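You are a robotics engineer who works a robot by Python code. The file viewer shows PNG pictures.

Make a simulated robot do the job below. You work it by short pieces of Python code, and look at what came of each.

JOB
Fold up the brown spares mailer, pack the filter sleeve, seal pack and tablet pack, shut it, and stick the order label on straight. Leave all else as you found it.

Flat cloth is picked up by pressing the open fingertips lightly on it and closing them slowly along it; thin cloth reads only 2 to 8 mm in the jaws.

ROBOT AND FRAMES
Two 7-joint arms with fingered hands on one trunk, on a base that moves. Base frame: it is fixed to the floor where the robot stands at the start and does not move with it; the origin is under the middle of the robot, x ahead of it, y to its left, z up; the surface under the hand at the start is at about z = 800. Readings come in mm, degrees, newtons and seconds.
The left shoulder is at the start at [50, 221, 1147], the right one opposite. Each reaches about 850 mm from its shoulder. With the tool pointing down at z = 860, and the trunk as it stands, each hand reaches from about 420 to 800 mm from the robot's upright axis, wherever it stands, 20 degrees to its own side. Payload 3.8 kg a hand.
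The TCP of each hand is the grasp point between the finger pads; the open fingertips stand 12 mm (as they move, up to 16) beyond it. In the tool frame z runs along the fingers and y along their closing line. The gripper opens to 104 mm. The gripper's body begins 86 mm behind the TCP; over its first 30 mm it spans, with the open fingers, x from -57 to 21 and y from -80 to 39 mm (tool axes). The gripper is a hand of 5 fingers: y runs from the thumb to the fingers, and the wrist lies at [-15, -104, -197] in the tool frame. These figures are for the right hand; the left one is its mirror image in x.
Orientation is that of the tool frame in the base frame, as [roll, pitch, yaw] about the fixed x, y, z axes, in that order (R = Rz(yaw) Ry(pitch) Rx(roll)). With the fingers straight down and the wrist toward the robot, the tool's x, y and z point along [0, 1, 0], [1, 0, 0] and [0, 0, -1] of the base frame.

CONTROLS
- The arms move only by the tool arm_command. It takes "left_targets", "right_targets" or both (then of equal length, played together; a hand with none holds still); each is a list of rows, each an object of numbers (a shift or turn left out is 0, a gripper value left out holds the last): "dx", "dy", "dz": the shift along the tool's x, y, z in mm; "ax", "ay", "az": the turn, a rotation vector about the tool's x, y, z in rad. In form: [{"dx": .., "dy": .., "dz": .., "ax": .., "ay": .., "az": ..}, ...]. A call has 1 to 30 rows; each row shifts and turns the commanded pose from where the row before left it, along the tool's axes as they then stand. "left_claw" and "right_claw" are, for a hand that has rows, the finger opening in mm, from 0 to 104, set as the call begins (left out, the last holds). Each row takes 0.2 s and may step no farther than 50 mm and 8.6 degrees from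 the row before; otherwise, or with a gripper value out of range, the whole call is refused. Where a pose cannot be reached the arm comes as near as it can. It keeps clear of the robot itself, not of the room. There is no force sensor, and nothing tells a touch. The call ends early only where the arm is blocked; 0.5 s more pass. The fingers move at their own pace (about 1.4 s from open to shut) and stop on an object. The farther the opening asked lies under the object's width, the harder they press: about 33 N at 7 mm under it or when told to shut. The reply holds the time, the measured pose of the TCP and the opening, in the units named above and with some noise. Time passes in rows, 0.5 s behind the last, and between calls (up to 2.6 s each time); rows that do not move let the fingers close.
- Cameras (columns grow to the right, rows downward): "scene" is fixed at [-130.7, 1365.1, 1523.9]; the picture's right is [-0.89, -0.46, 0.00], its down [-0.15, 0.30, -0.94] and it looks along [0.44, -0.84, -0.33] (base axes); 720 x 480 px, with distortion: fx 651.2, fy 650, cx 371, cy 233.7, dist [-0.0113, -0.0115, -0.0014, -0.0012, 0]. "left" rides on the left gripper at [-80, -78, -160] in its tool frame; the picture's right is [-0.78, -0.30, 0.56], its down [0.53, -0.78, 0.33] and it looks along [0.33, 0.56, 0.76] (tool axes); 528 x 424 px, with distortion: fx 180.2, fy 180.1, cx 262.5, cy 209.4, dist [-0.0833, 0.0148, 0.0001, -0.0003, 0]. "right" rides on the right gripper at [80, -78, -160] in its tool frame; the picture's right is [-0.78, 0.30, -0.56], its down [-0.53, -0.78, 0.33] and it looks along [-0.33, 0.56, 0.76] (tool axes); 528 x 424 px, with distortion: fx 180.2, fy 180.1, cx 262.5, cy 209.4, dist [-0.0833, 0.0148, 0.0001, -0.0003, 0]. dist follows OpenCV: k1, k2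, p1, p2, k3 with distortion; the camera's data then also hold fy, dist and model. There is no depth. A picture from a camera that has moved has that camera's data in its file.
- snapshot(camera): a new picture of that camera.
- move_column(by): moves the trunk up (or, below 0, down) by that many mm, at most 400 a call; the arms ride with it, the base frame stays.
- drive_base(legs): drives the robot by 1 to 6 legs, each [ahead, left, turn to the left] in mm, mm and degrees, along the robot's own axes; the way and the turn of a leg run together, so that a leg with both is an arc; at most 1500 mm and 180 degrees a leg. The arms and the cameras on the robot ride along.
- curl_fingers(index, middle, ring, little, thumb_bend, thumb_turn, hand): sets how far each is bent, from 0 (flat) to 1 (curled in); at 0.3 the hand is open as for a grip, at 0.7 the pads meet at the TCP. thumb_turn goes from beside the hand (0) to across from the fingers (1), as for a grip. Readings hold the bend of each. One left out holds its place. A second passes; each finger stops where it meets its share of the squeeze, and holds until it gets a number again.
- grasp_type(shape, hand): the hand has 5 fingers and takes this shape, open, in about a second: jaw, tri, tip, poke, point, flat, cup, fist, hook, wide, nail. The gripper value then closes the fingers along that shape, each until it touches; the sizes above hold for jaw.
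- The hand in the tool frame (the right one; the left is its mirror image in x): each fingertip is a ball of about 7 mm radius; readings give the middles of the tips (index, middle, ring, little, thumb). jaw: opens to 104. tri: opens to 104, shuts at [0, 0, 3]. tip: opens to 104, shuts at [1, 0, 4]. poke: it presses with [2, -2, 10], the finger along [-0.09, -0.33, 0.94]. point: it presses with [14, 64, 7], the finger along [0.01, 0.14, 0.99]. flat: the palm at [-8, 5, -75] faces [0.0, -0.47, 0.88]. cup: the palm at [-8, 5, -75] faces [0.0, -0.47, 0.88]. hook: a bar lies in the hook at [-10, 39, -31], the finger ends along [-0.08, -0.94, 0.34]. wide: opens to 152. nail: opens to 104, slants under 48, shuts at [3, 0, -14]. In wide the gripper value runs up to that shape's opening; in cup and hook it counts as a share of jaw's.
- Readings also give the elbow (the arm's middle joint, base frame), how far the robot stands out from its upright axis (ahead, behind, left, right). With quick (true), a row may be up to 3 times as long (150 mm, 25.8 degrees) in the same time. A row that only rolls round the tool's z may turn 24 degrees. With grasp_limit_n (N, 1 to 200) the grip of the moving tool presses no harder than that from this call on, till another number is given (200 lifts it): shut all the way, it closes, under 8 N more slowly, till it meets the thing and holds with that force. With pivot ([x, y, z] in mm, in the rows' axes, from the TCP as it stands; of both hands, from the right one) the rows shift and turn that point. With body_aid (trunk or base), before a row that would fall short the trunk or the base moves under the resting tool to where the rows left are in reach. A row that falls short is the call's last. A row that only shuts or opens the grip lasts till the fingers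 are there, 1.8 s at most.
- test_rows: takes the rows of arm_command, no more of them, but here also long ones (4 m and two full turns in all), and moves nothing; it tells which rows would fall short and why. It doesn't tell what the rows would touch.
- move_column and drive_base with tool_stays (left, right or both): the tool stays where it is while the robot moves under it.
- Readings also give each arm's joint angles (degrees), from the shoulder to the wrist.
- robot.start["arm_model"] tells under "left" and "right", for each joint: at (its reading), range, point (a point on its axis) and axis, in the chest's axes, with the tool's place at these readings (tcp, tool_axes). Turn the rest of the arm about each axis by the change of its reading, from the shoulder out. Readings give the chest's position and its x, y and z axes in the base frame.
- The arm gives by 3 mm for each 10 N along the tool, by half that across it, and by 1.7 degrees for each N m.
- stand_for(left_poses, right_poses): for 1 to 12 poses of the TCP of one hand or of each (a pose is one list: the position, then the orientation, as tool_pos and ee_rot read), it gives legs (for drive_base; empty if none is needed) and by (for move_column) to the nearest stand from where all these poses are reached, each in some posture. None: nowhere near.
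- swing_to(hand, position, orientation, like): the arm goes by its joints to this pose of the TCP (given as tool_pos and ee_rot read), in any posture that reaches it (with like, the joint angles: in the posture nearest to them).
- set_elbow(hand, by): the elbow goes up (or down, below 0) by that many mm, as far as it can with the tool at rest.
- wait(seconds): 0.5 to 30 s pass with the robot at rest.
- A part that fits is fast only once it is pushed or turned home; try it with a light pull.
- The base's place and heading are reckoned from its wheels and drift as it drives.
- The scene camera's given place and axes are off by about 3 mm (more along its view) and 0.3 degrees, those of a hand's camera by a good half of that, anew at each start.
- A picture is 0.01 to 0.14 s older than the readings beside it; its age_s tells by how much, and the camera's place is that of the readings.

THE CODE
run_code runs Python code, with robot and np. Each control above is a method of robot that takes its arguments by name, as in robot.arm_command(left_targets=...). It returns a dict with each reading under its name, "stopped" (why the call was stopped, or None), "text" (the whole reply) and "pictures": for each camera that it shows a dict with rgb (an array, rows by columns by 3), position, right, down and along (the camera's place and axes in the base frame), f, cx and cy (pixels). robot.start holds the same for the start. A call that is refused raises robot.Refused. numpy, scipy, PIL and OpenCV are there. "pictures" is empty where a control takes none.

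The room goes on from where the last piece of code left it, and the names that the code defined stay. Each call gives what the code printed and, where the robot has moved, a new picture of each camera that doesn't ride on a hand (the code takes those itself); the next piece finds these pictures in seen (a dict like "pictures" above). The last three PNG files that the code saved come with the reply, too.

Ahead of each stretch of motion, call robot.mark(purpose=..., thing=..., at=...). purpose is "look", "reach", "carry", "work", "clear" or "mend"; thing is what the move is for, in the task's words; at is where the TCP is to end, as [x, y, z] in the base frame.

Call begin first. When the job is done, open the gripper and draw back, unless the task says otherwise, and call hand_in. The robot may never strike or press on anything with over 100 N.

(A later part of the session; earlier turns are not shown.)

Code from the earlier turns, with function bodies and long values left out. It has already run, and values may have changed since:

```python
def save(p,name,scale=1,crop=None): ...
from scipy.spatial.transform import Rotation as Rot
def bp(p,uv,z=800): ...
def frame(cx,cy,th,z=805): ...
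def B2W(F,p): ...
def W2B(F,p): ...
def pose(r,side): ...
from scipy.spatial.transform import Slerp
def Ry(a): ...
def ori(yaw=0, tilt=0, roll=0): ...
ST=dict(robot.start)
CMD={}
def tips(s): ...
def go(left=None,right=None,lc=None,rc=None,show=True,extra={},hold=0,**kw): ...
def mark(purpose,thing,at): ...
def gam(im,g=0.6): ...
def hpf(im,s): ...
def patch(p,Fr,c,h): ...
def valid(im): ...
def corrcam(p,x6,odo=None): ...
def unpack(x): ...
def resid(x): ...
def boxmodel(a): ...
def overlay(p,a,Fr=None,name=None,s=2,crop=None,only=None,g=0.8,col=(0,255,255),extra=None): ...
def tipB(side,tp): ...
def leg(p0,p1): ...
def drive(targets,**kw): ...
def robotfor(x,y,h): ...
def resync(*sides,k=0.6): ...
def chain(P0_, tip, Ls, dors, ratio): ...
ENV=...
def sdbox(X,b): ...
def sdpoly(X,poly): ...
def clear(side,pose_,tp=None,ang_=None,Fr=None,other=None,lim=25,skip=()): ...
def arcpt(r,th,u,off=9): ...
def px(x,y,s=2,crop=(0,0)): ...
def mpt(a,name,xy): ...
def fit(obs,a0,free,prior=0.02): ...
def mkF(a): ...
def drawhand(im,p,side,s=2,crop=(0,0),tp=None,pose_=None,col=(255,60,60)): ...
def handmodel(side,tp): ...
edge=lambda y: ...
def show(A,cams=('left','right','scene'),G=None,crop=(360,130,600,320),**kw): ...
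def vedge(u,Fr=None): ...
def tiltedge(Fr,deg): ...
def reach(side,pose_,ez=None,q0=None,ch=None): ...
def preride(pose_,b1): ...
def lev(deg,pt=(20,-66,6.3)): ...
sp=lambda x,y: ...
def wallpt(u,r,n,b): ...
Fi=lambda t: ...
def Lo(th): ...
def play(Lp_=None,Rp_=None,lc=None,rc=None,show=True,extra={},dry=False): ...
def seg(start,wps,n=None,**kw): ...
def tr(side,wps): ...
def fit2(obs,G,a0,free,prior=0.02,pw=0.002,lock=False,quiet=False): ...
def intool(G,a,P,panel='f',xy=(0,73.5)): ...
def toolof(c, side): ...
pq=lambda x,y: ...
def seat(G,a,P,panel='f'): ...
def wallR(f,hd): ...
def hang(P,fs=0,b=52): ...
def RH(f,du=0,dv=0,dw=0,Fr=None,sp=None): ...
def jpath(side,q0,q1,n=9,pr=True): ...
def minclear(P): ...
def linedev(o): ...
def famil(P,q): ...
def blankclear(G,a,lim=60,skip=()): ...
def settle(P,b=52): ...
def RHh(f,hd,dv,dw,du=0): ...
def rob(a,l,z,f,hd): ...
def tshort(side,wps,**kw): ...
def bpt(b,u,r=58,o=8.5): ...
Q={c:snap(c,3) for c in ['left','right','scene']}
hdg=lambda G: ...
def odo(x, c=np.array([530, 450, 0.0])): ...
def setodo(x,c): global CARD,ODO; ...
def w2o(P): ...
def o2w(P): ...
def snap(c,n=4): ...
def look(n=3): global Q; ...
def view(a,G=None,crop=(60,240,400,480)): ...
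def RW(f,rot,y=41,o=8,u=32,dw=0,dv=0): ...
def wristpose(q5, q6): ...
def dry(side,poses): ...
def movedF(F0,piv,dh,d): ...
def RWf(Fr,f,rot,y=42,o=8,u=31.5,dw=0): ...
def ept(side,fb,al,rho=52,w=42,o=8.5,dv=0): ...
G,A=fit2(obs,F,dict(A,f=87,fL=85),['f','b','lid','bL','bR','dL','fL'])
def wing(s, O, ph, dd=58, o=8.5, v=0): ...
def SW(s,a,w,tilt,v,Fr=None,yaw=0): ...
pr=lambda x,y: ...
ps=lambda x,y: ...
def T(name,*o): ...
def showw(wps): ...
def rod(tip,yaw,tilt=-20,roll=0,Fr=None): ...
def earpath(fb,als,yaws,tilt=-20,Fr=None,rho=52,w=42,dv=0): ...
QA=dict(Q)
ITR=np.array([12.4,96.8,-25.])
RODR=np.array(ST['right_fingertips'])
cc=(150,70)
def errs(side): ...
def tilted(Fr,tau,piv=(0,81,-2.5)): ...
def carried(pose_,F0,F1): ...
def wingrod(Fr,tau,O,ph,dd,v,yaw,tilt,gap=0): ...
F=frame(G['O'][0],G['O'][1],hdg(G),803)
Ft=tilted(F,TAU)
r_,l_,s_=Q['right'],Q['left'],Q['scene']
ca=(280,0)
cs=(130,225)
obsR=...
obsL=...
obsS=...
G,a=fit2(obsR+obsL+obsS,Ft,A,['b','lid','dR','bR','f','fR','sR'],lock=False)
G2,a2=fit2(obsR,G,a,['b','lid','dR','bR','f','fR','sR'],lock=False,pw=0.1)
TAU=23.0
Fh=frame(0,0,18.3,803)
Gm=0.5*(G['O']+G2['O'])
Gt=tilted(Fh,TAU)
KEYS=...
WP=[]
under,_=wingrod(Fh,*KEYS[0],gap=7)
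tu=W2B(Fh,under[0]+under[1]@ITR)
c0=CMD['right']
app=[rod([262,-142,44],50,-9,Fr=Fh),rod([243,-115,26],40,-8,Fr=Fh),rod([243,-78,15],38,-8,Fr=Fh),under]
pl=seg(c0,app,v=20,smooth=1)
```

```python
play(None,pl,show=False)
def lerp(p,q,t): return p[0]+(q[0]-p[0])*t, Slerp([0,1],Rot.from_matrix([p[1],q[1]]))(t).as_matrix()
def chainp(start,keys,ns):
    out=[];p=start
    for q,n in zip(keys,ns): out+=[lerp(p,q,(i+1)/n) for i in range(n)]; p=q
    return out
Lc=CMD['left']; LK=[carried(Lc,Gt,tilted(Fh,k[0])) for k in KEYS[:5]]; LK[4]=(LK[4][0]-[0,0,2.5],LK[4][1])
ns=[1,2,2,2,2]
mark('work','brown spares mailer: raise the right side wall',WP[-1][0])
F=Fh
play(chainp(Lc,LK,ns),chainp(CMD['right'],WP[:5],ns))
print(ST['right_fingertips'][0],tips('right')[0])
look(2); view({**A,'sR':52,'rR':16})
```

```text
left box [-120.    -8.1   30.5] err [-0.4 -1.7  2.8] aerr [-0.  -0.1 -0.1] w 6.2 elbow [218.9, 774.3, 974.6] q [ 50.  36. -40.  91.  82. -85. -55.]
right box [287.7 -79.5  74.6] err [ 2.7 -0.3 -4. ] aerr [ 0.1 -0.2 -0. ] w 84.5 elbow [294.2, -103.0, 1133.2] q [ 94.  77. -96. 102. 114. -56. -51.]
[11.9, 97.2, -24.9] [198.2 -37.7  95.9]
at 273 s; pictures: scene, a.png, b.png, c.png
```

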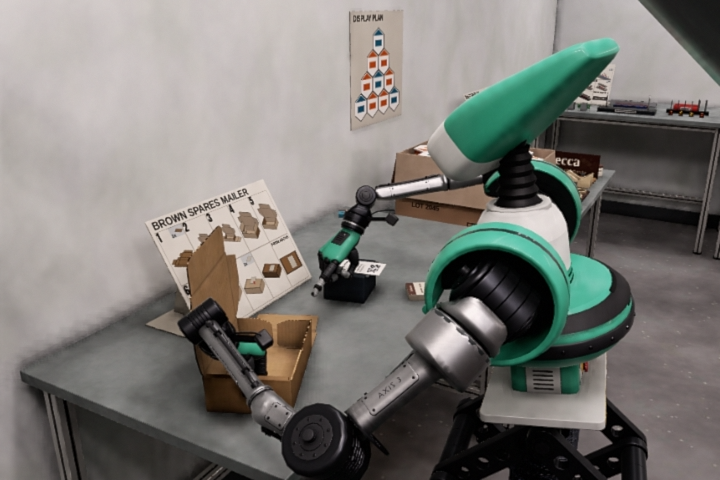

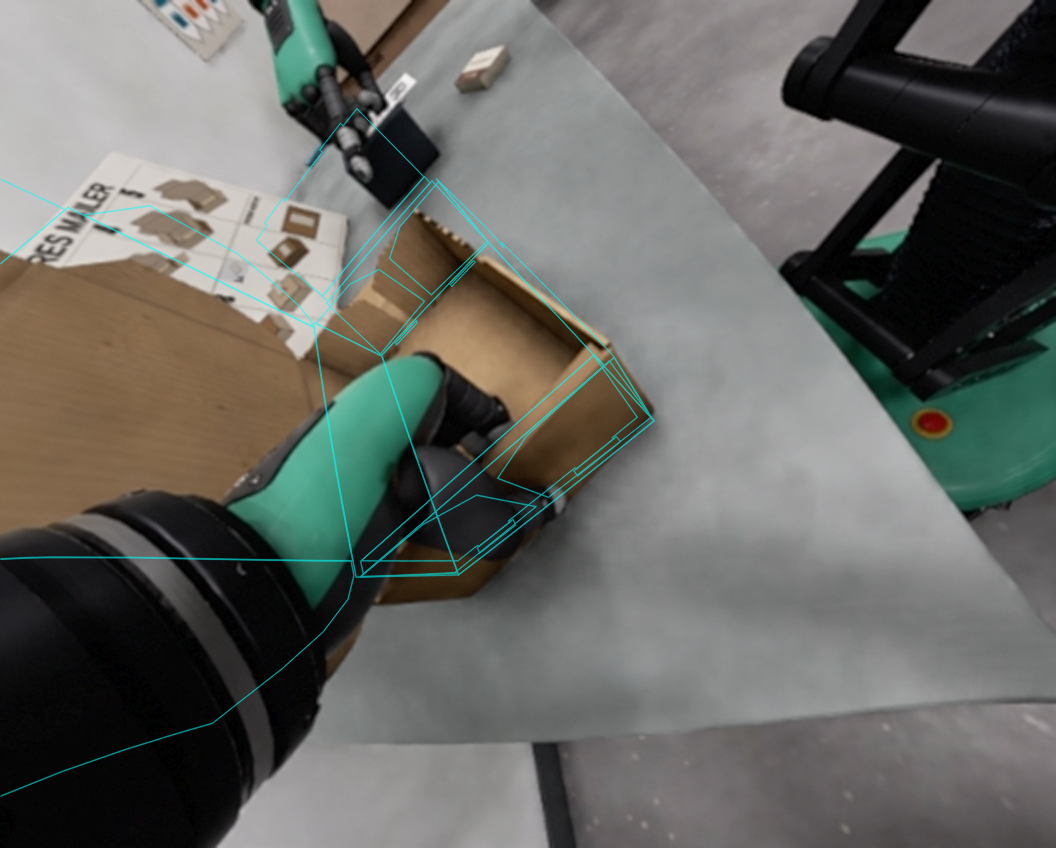

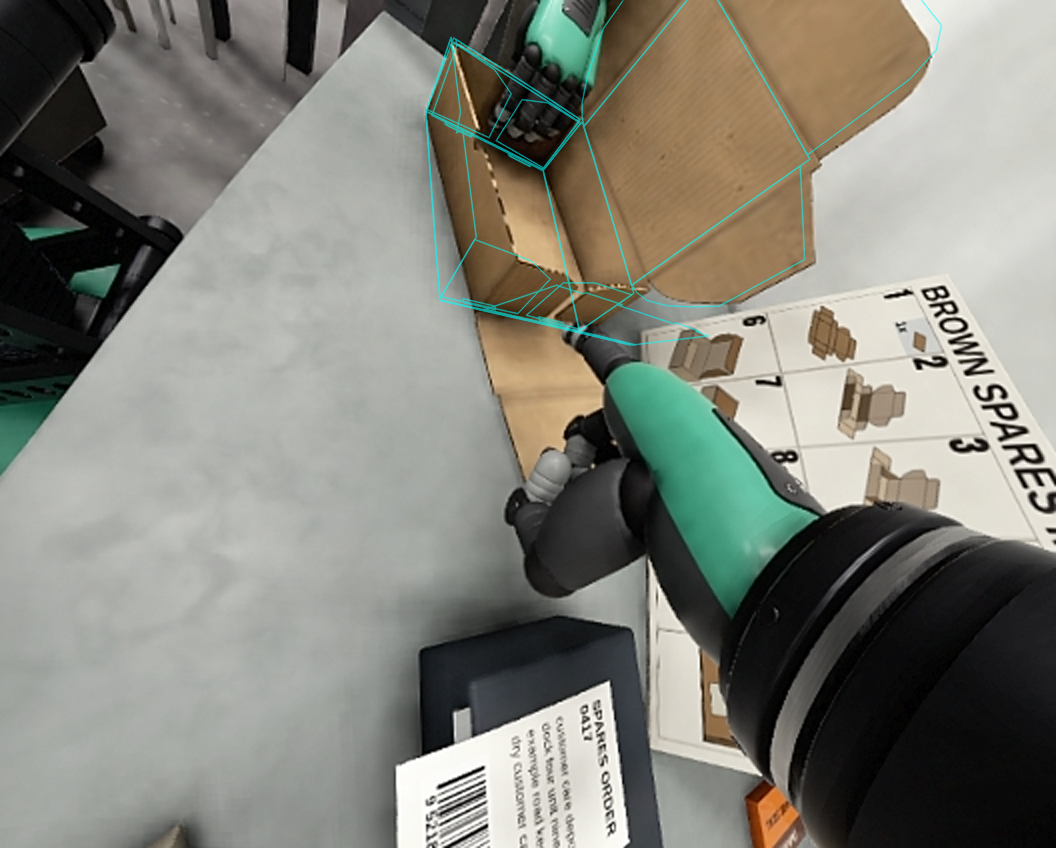

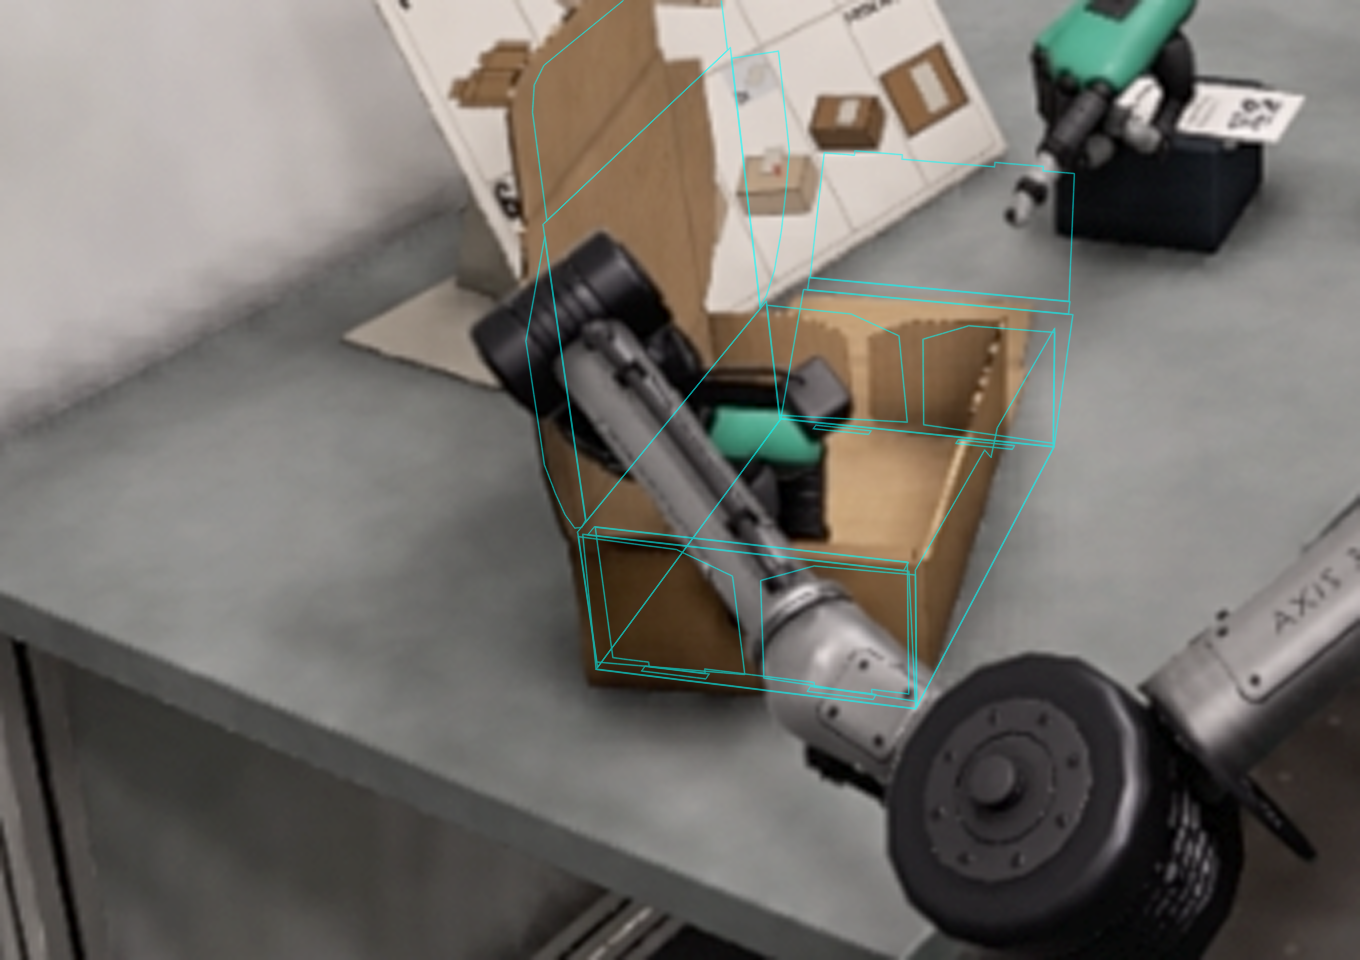

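```python
look(3)
a=QA['scene']['rgb'].astype(float); b=Q['scene']['rgb'].astype(float)
d=np.abs(a-b).mean(2); save(np.clip(np.dstack([d*6]*3)[160:340,130:420],0,255).astype(np.uint8),'a.png',4)
save(gam(Q['right']['rgb'],0.8),'b.png',5,(200,0,430,260)); save(gam(Q['left']['rgb'],0.7),'c.png',5,(140,70,350,310))
```

```text
at 273 s; pictures: a.png, b.png, c.png
```

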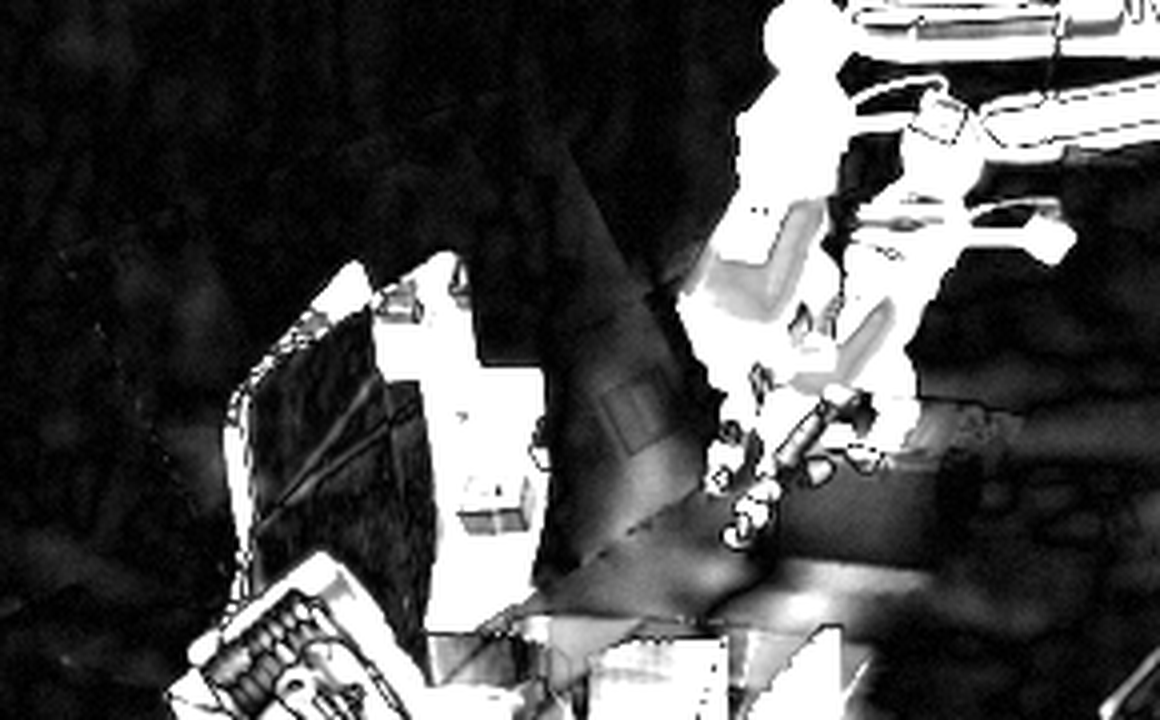

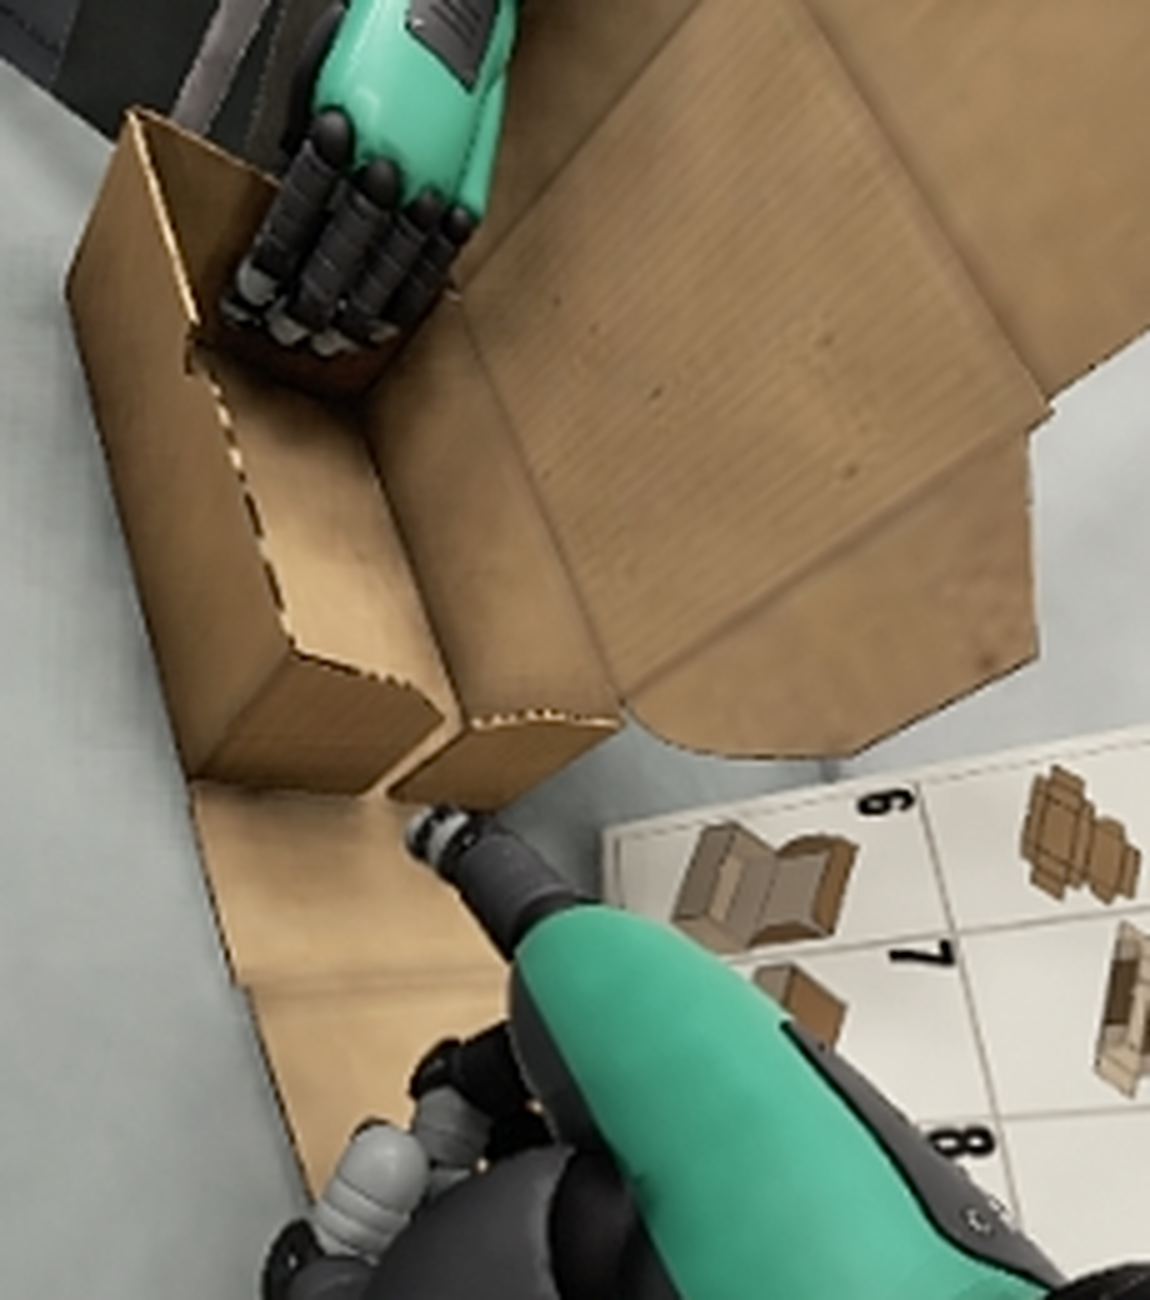

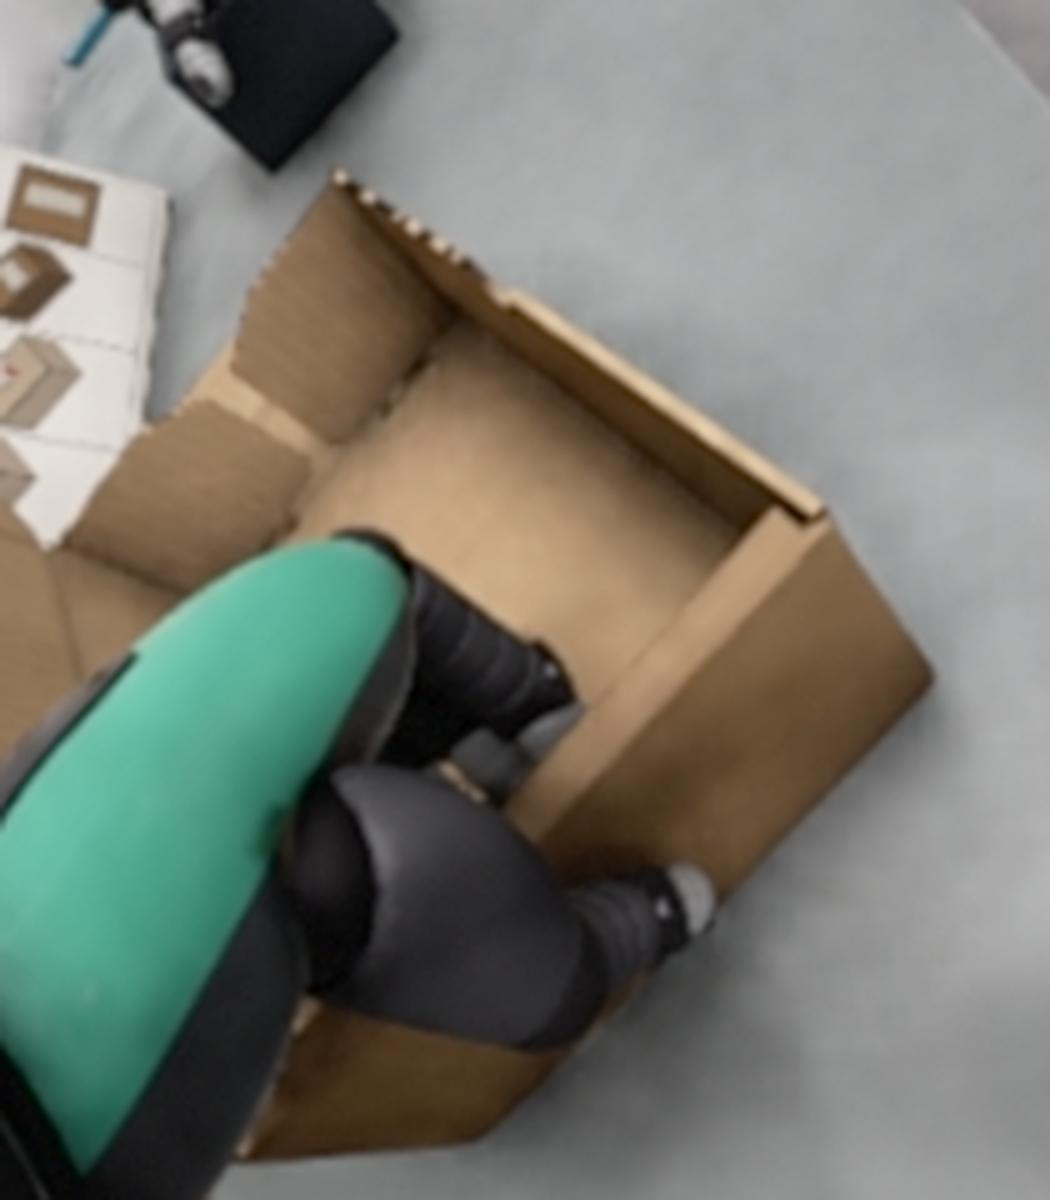

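```python
r_,l_,s_=Q['right'],Q['left'],Q['scene']; ca=(200,0); cc=(140,70)
obsR=[(r_,px(234,985,5,ca),'sR',(-78.5,73.5)),(r_,px(190,780,5,ca),'base',(122,-79,-1)),(r_,px(292,652,5,ca),'f',(121,73.5)),(r_,px(370,793,5,ca),'fR',(3,74)),(r_,px(443,717,5,ca),'fR',(56,74)),(r_,px(387,796,5,ca),'bR',(3,74)),(r_,px(468,726,5,ca),'bR',(56,74)),(r_,px(620,722,5,ca),'b',(121,73.5)),(r_,px(1052,410,5,ca),'lid',(111,152)),(r_,px(1038,657,5,ca),'dR',(126,63)),(r_,px(67,290,5,ca),'base',(-122,-80,-1)),(r_,px(133,110,5,ca),'f',(-121,73.5)),(r_,px(194,326,5,ca),'f',(-11,73.5))]
obsL=[(l_,px(934,680,5,cc),'base',(-123,-79.5)),(l_,px(818,508,5,cc),'f',(-120,73.5)),(l_,px(510,294,5,cc),'f',(-11,73.5)),(l_,px(338,174,5,cc),'f',(120,73.5)),(l_,px(230,368,5,cc),'fR',(56,74)),(l_,px(332,446,5,cc),'fR',(3,74)),(l_,px(205,398,5,cc),'bR',(56,74)),(l_,px(310,462,5,cc),'bR',(3,74)),(l_,px(480,1138,5,cc),'base',(-123,79.5))]
G,a=fit2(obsR,F,{**A,'sR':0,'rR':0},['b','lid','dR','bR','f','fR','sR'],lock=True); print(hdg(G))
G1,a1=fit2(obsL,F,A,['bR','f','fR'],lock=True); print(hdg(G1))
print(blankclear(G,a,90,('table',))); print(tips('left'),ST['left_bend'], W2B(G,pose(ST,'left')[0]))
print(np.degrees(Rot.from_matrix(G['R'].T@pose(ST,'left')[1]@ori(-90).T).as_euler('xyz')))
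```

```text
O [582.  466.5 803. ] rot [ 0.1 -0.   7.3] {'b': 89.3, 'lid': -3.1, 'dR': -6.9, 'bR': 88.4, 'f': 86.9, 'fR': 88.1, 'sR': -3.4} res [ 0.   0.  -0.   1.7  0.2 -0.7 -0.9  0.3  1.2 -0.3 -1.7  0.7  0.2 -0.3  1.   0.4 -2.2  0.8  0.6 -0.7  0.1  0.6 -0.1 -0.6  0.3 -1.6]
25.594761097401665
O [576.2 468.2 802.9] rot [ 0.1 -0.   7.6] {'bR': 89.0, 'f': 88.8, 'fR': 88.1} res [ 0.7 -0.2  0.   0.2 -0.9 -1.1 -2.5 -1.7 -1.  -0.3  0.6  0.3 -1.  -1.   1.6  0.5 -0.5  0.9]
25.8651157255138
{'card': (15, 'iR')}
[[-114.3  -12.8   28.4]
 [-114.9    2.5   32. ]
 [-110.5   18.1   31. ]
 [-106.    32.2   42.8]
 [-132.1  -11.    28.2]] [0.71, 0.72, 0.71, 0.71, 0.67, 0.99] [-119.5  -10.5   30.4]
[ -1.6   1.9 -16.6]
at 273 s; pictures: none, as the robot has not moved
```

```python
Fn=frame(580.0,467.0,25.7,803); A.update(b=88,lid=-1.5,dR=-3,bR=88.5,fR=88,f=88,sR=0,rR=0)
Lp=pose(ST,'left'); Lc=(Lp[0]+[0,0,0.7],CMD['left'][1]); pv=W2B(Fn,Lp[0]); pv[2]=0
F1=movedF(Fn,pv,-15.5,(0,0)); print(F1['O'],hdg(F1))
L1=carried(Lc,Fn,F1)
def rolled(Fr,th,piv=(122.5,0,-1)):
    Rb=Ry(th); piv=np.array(piv,float); return dict(O=B2W(Fr,piv-Rb@piv),R=Fr['R']@Rb)
def Llift(th,k=0.85,ex=2.5):
    Fr=rolled(F1,th); p=carried(L1,F1,Fr)[0]+Fr['R']@[-ex*min(1,th/25),0,0]; return p,carried(L1,F1,rolled(F1,k*th))[1]
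pin=rod([214,-12,7.2],50,-22,Fr=F1)
print('pin',reach('right',pin,1130),clear('right',pin,RODR,A,F1,lim=30))
for th in (0,15,30,45,55,62,68):
    p=Llift(th); aa={**A,'sR':th}
    print(th,W2B(F1,p[0]).round(),reach('left',p,1000+2*th),'|',clear('right',pin,RODR,aa,rolled(F1,th),other=(p,None),lim=30,skip=('iR','rR','sR','table')),blankclear(rolled(F1,th),aa,60,('table',)), 'minw %.0f'%min(B2W(rolled(F1,th),P)[:,2].min() for k,P in boxmodel(aa)[0].items() if k in('dR','lid','t')))
print(tshort('left',[L1]+[Llift(t) for t in range(5,66,10)]))
```

```text
[550.4 454.9 803. ] 10.200000000000005
pin q [  94   73 -101  110   87  -61  -13] e 0/0 el [ 307.  -94. 1130.] table:index 3 | sR:index 11 | rR:index 5 | iR:index -0,middle 27
0 [-118.   -9.   31.] q [ 59  35 -50  84  90 -89 -70] e 0/0 el [ 243.  773. 1000.] |  {} minw 876
15 [-103.   -9.   93.] q [  69   30  -54   85   85 -100  -57] e 0/0 el [ 281.  753. 1030.] |  {} minw 877
30 [-72.  -9. 148.] q [  78   18  -56   80   78 -112  -48] e 0/0 el [ 323.  704. 1060.] |  {} minw 870
45 [-27.  -9. 194.] q [  93    6  -70   66   84 -115  -43] e 0/0 el [ 355.  646. 1127.] |  {} minw 854
55 [  9.  -9. 217.] q [ 103   -6  -83   51   92 -115  -45] e 0/0 el [ 360.  582. 1174.] |  {} minw 838
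62 [ 37.  -9. 229.] q [ 110  -20  -97   32  101 -115  -51] e 0/0 el [ 347.  512. 1195.] |  {} minw 822
68 [ 61.  -9. 237.] q [ 112  -23 -100   31  102 -115  -50] e 13/4 el [ 341.  495. 1199.] | fR:index 26 {'disp': (54, 't')} minw 807
12: left hand would fall short: row 12 (row 12: joint 2, 6 at its end (1 is at the shoulder); short by 5.0 mm and 1.0 degrees; no clear posture reaches th
at 273 s; pictures: scene
```

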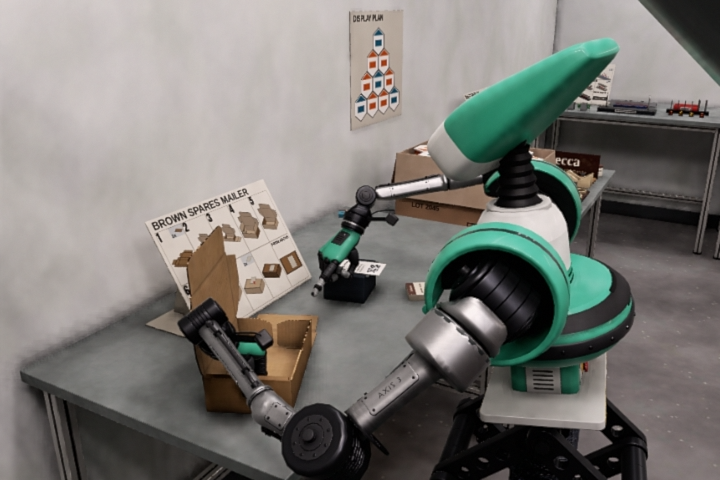

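```python
K=0.72
print(tshort('left',[L1]+[Llift(t,K) for t in (8,18,28,38,48,58)]))
resync('right',k=0.9)
hov=rod([214,-12,22],50,-22,Fr=F1)
pr=seg(CMD['right'],[rod([216,-8,70],54,-14,Fr=F1),hov],n=6); plL=seg(CMD['left'],[(CMD['left'][0]+[0,0,3.2],CMD['left'][1]),L1],n=6)
ok=True
for i,p in enumerate(pr):
    Fi=movedF(Fn,pv,-15.5*min(1,(i+1)/6),(0,0)); print(clear('right',p,RODR,A,Fi,lim=25),'//',clear('right',p,RODR,A,Fn,lim=15))
print(dry('right',pr))
```

```text
11: every row is in reach
 // 
 // 
 // 
 // 
 // 
table:index 18 | sR:index 21 | rR:index 17 | iR:index 15 // 
every row is in reach
at 273 s; pictures: scene
```

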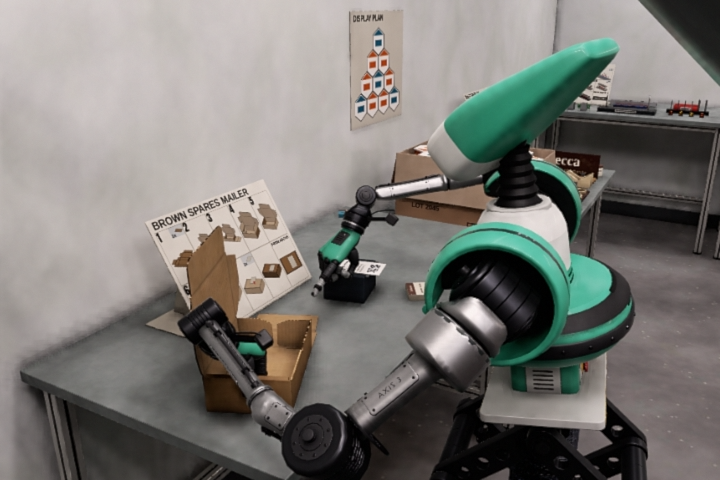

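```python
hov=rod([216,-12,22],50,-40,Fr=F1); pin=rod([216,-12,7.2],50,-40,Fr=F1)
for th in (30,45,58): print(clear('right',pin,RODR,{**A,'sR':th},rolled(F1,th),other=(Llift(th,K),None),lim=45,skip=('iR','rR','sR','table')))
pr=seg(CMD['right'],[rod([218,-8,70],54,-22,Fr=F1),hov],n=8); plL=seg(CMD['left'],[(CMD['left'][0]+[0,0,3.2],CMD['left'][1]),L1],n=6); plL+=[plL[-1]]*2
assert 'every' in dry('right',pr)
mark('mend','brown spares mailer: turn it back and pin the right wing',pin[0])
play(plL,pr)
F=F1
look(3); view(A)
```

```text
fR:index 43
fR:index 32 | bR:index 42
left box [-121.1   -7.7   30.9] err [-1.1  0.4 -0.3] aerr [ 0.1  0.2 -0.1] w 6.1 elbow [240.8, 759.5, 980.2] q [ 55.  32. -42.  85.  85. -94. -69.]
right box [ 278.8 -116.6   66. ] err [-1.1  0.6  0.9] aerr [-0.2  0.2  0.1] w 84.5 elbow [366.0, -50.5, 1149.7] q [ 104.   60. -105.  103.   90.  -82.   -7.]
at 275 s; pictures: scene, a.png, b.png, c.png
```

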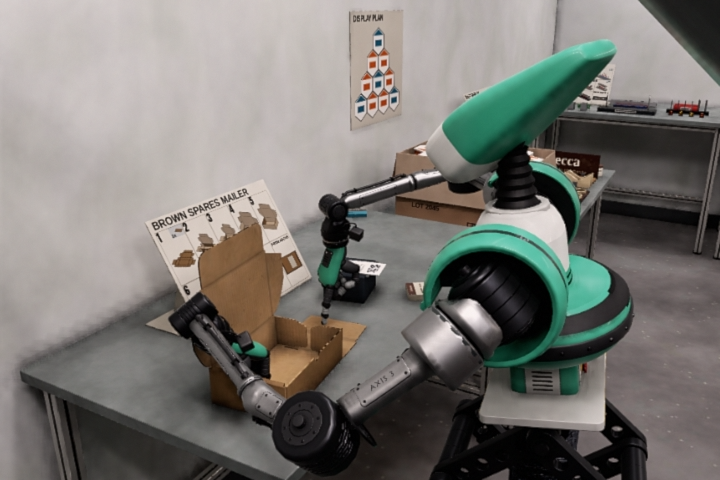

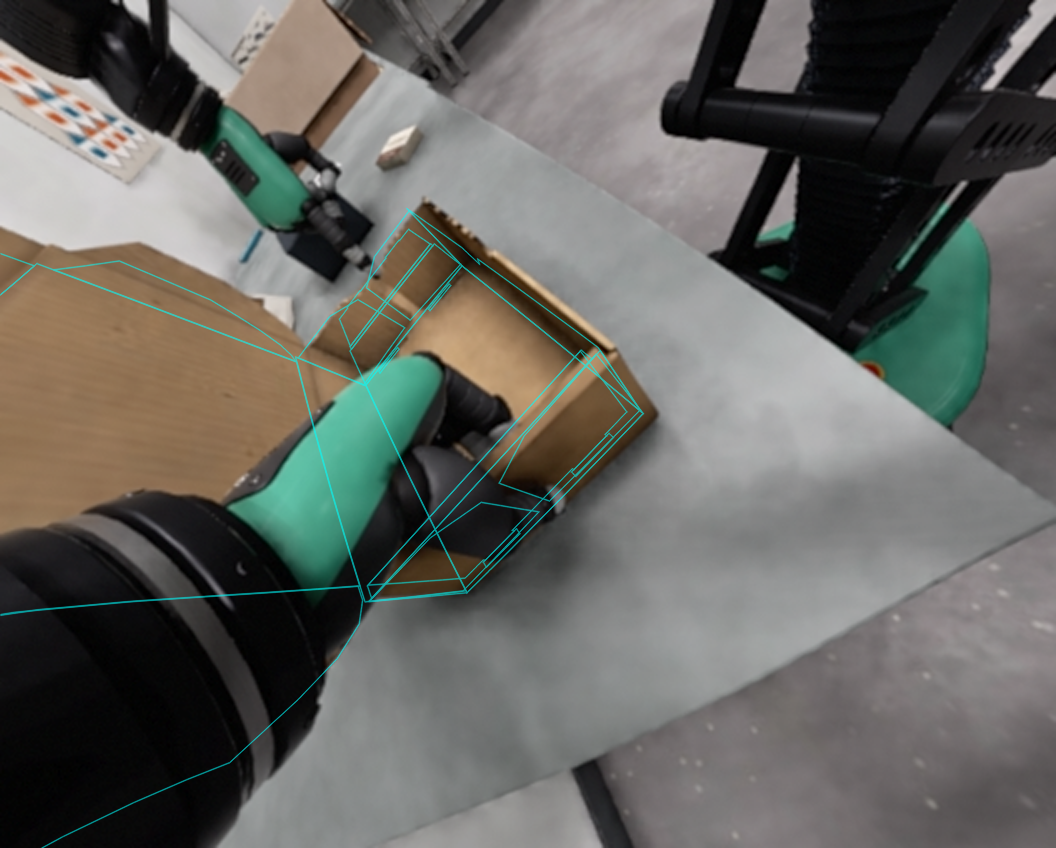

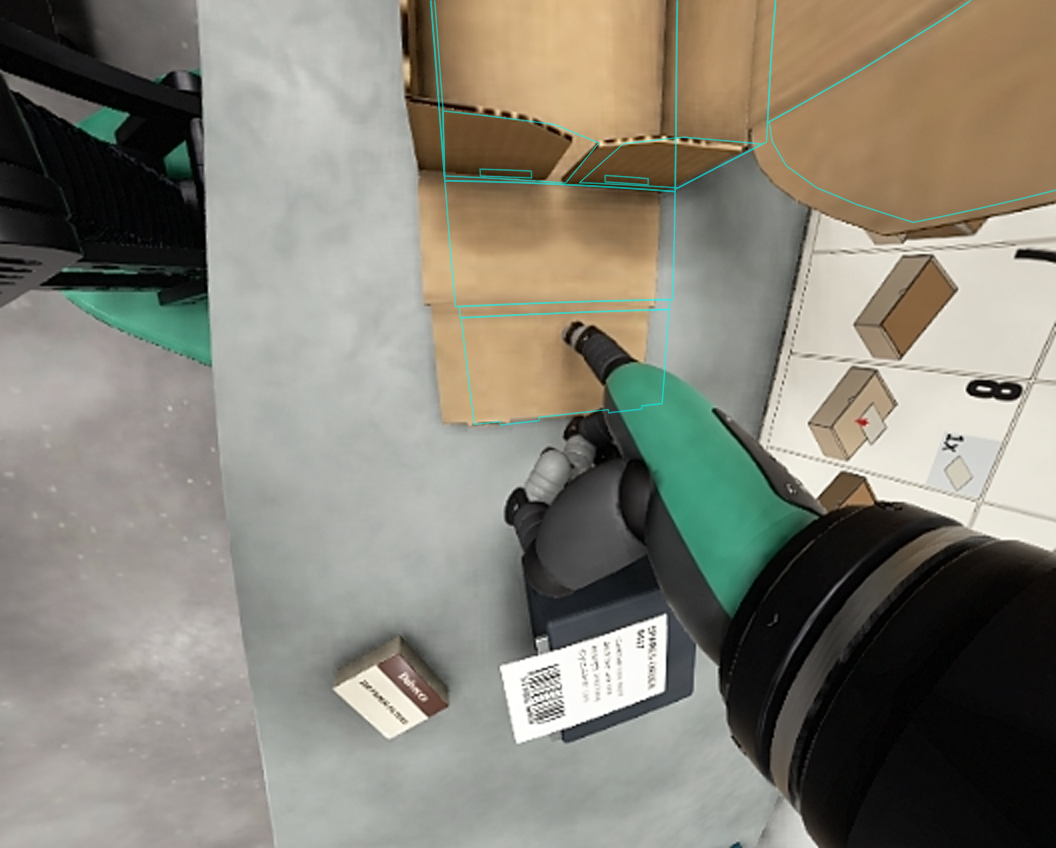

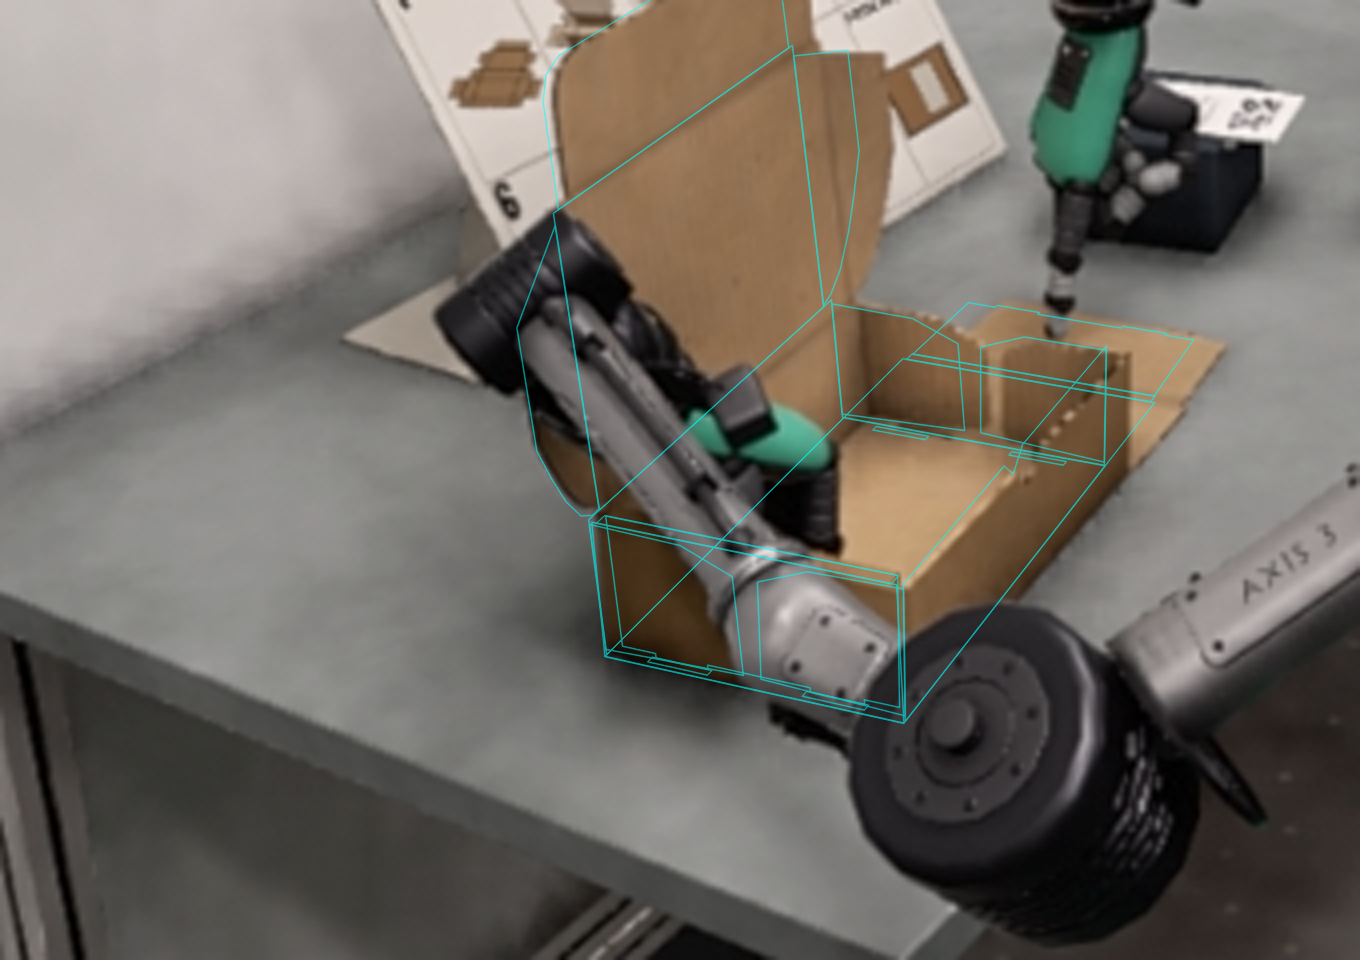

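```python
pv=W2B(F1,pose(ST,'left')[0]); pv[2]=0
F1=movedF(F1,pv,-2.2,(0,0)); F=F1; L1=CMD['left']; print(F1['O'],hdg(F1),tips('right')[0])
tw=tips('right')[0][2]
pin=(CMD['right'][0]-[0,0,tw-7.0+3.0],CMD['right'][1])
LL=[Llift(t,K) for t in (3,9,16,23,30,37,44,50,55,58)]
t=dry('left',LL); print(t); assert 'every' in t
for th in (44,58): print(clear('right',pin,RODR,{**A,'sR':th},rolled(F1,th),other=(Llift(th,K),None),lim=45,skip=('iR','rR','sR','table')))
mark('work','brown spares mailer: crease the right side wall',LL[-1][0])
go(right=[pin],v=8)
print(tips('right')[0],ST['right_fingertips'][0])
play(LL[:5],None)
look(1); view({**A,'sR':30},rolled(F1,30))
```

```text
[545.9 453.9 803. ] 8.000000000000004 [214.6   1.5  22.7]
every row is in reach
dR:palm 41
fR:index 37 | bR:index 38 | lid:palm 40,little 44 | dR:palm 39,little 44
left box [-119.4   -8.7   30.9] err [-1.2  0.1 -0.3] aerr [ 0.1  0.2 -0. ] w 6.8 elbow [240.8, 759.5, 980.2] q [ 55.  32. -42.  85.  85. -94. -69.]
right box [292.5 -43.7  49.1] err [-2.2  1.   2.7] aerr [-0.2  0.4 -0.2] w 84.4 elbow [363.2, -45.3, 1144.9] q [ 102.   59. -105.  102.   89.  -80.   -7.]
[214.3   1.8   6.8] [12.0, 96.0, -24.8]
left box [-69.4  -6.5 148.6] err [2.6 2.2 0.1] aerr [-0.1  0.3  0. ] w 6.7 elbow [318.0, 725.3, 1072.1] q [  80.   23.  -60.   83.   85. -106.  -48.]
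right box [292.8 -43.3  49.2] err [-2.   1.3  2.8] aerr [-0.1  0.4 -0.2] w 84.4 elbow [365.2, -44.9, 1146.4] q [ 101.   59. -106.  101.   89.  -80.   -7.]
at 278 s; pictures: scene, a.png, b.png, c.png
```

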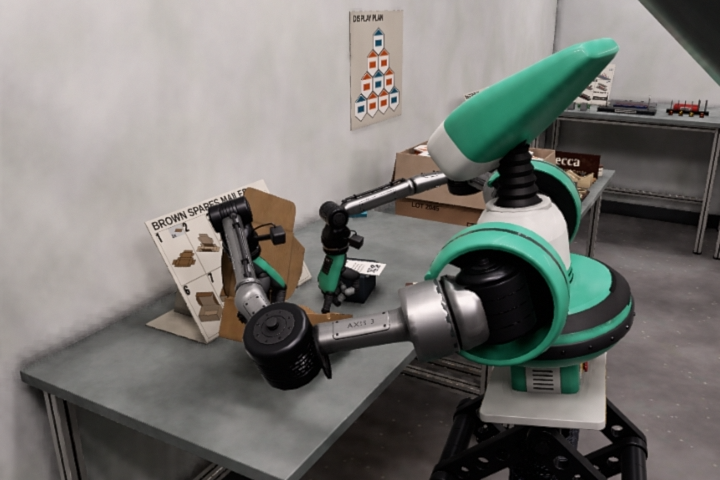

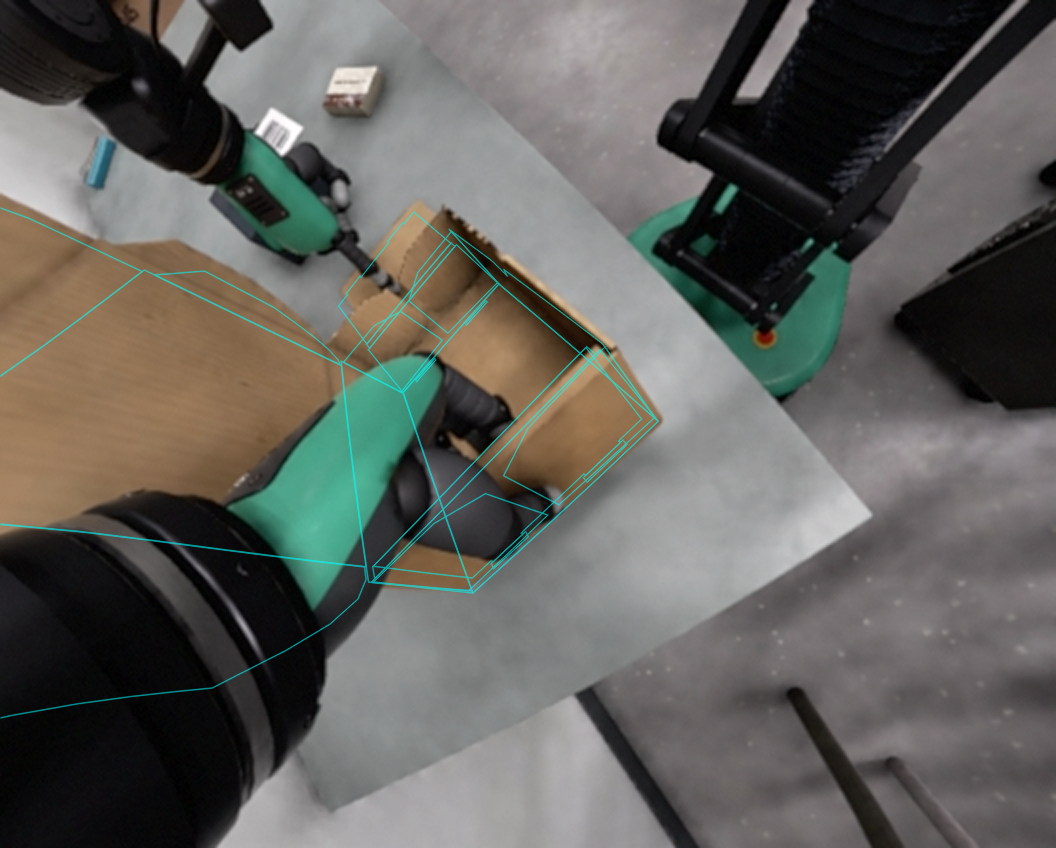

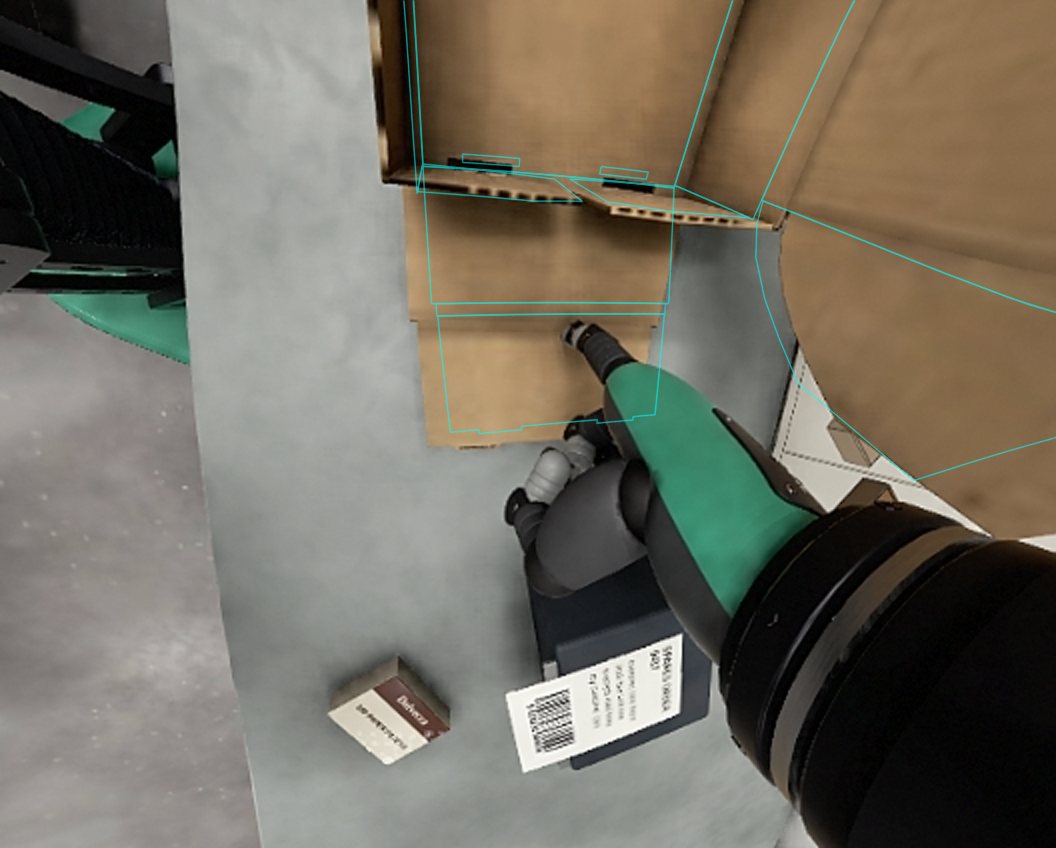

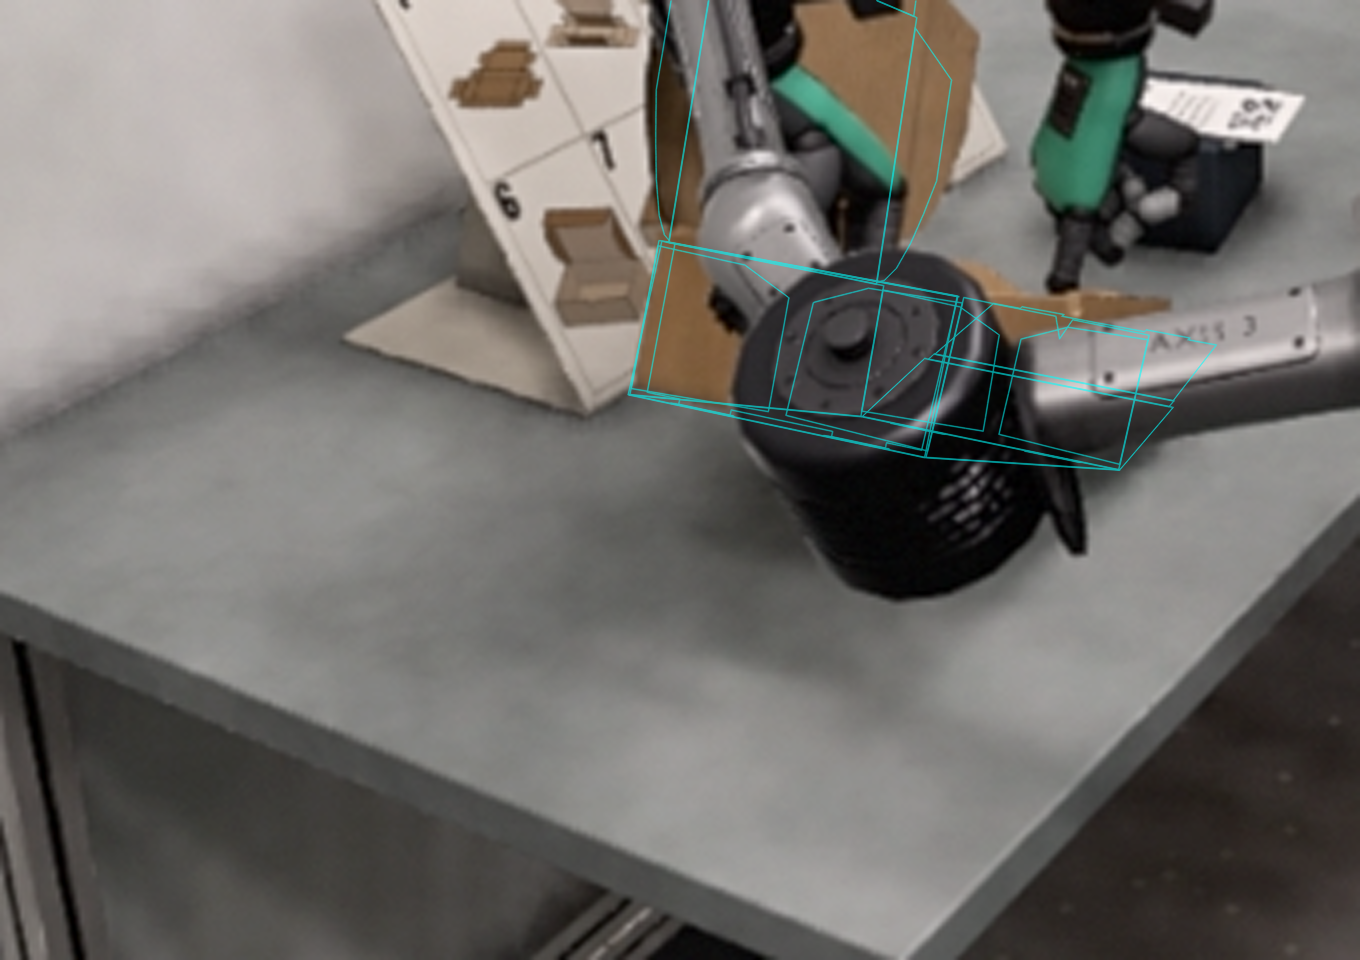

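```python
look(3); r_=Q['right']
print(ST['right_fingertips'][0],tips('right')[0])
save(gam(r_['rgb'],0.7),'a.png',5,(175,60,405,240))
print(W2B(F1,bp(r_,px(428,445),803)),W2B(F1,bp(r_,px(410,320),803)),W2B(F1,bp(r_,px(657,327),803)))
```

```text
[11.2, 98.0, -24.9] [213.8   3.9   5.8]
[[281.1 -87.2   0. ]] [[204.7 -91.2   0. ]] [[211.6  70.8   0. ]]
at 278 s; pictures: a.png
```

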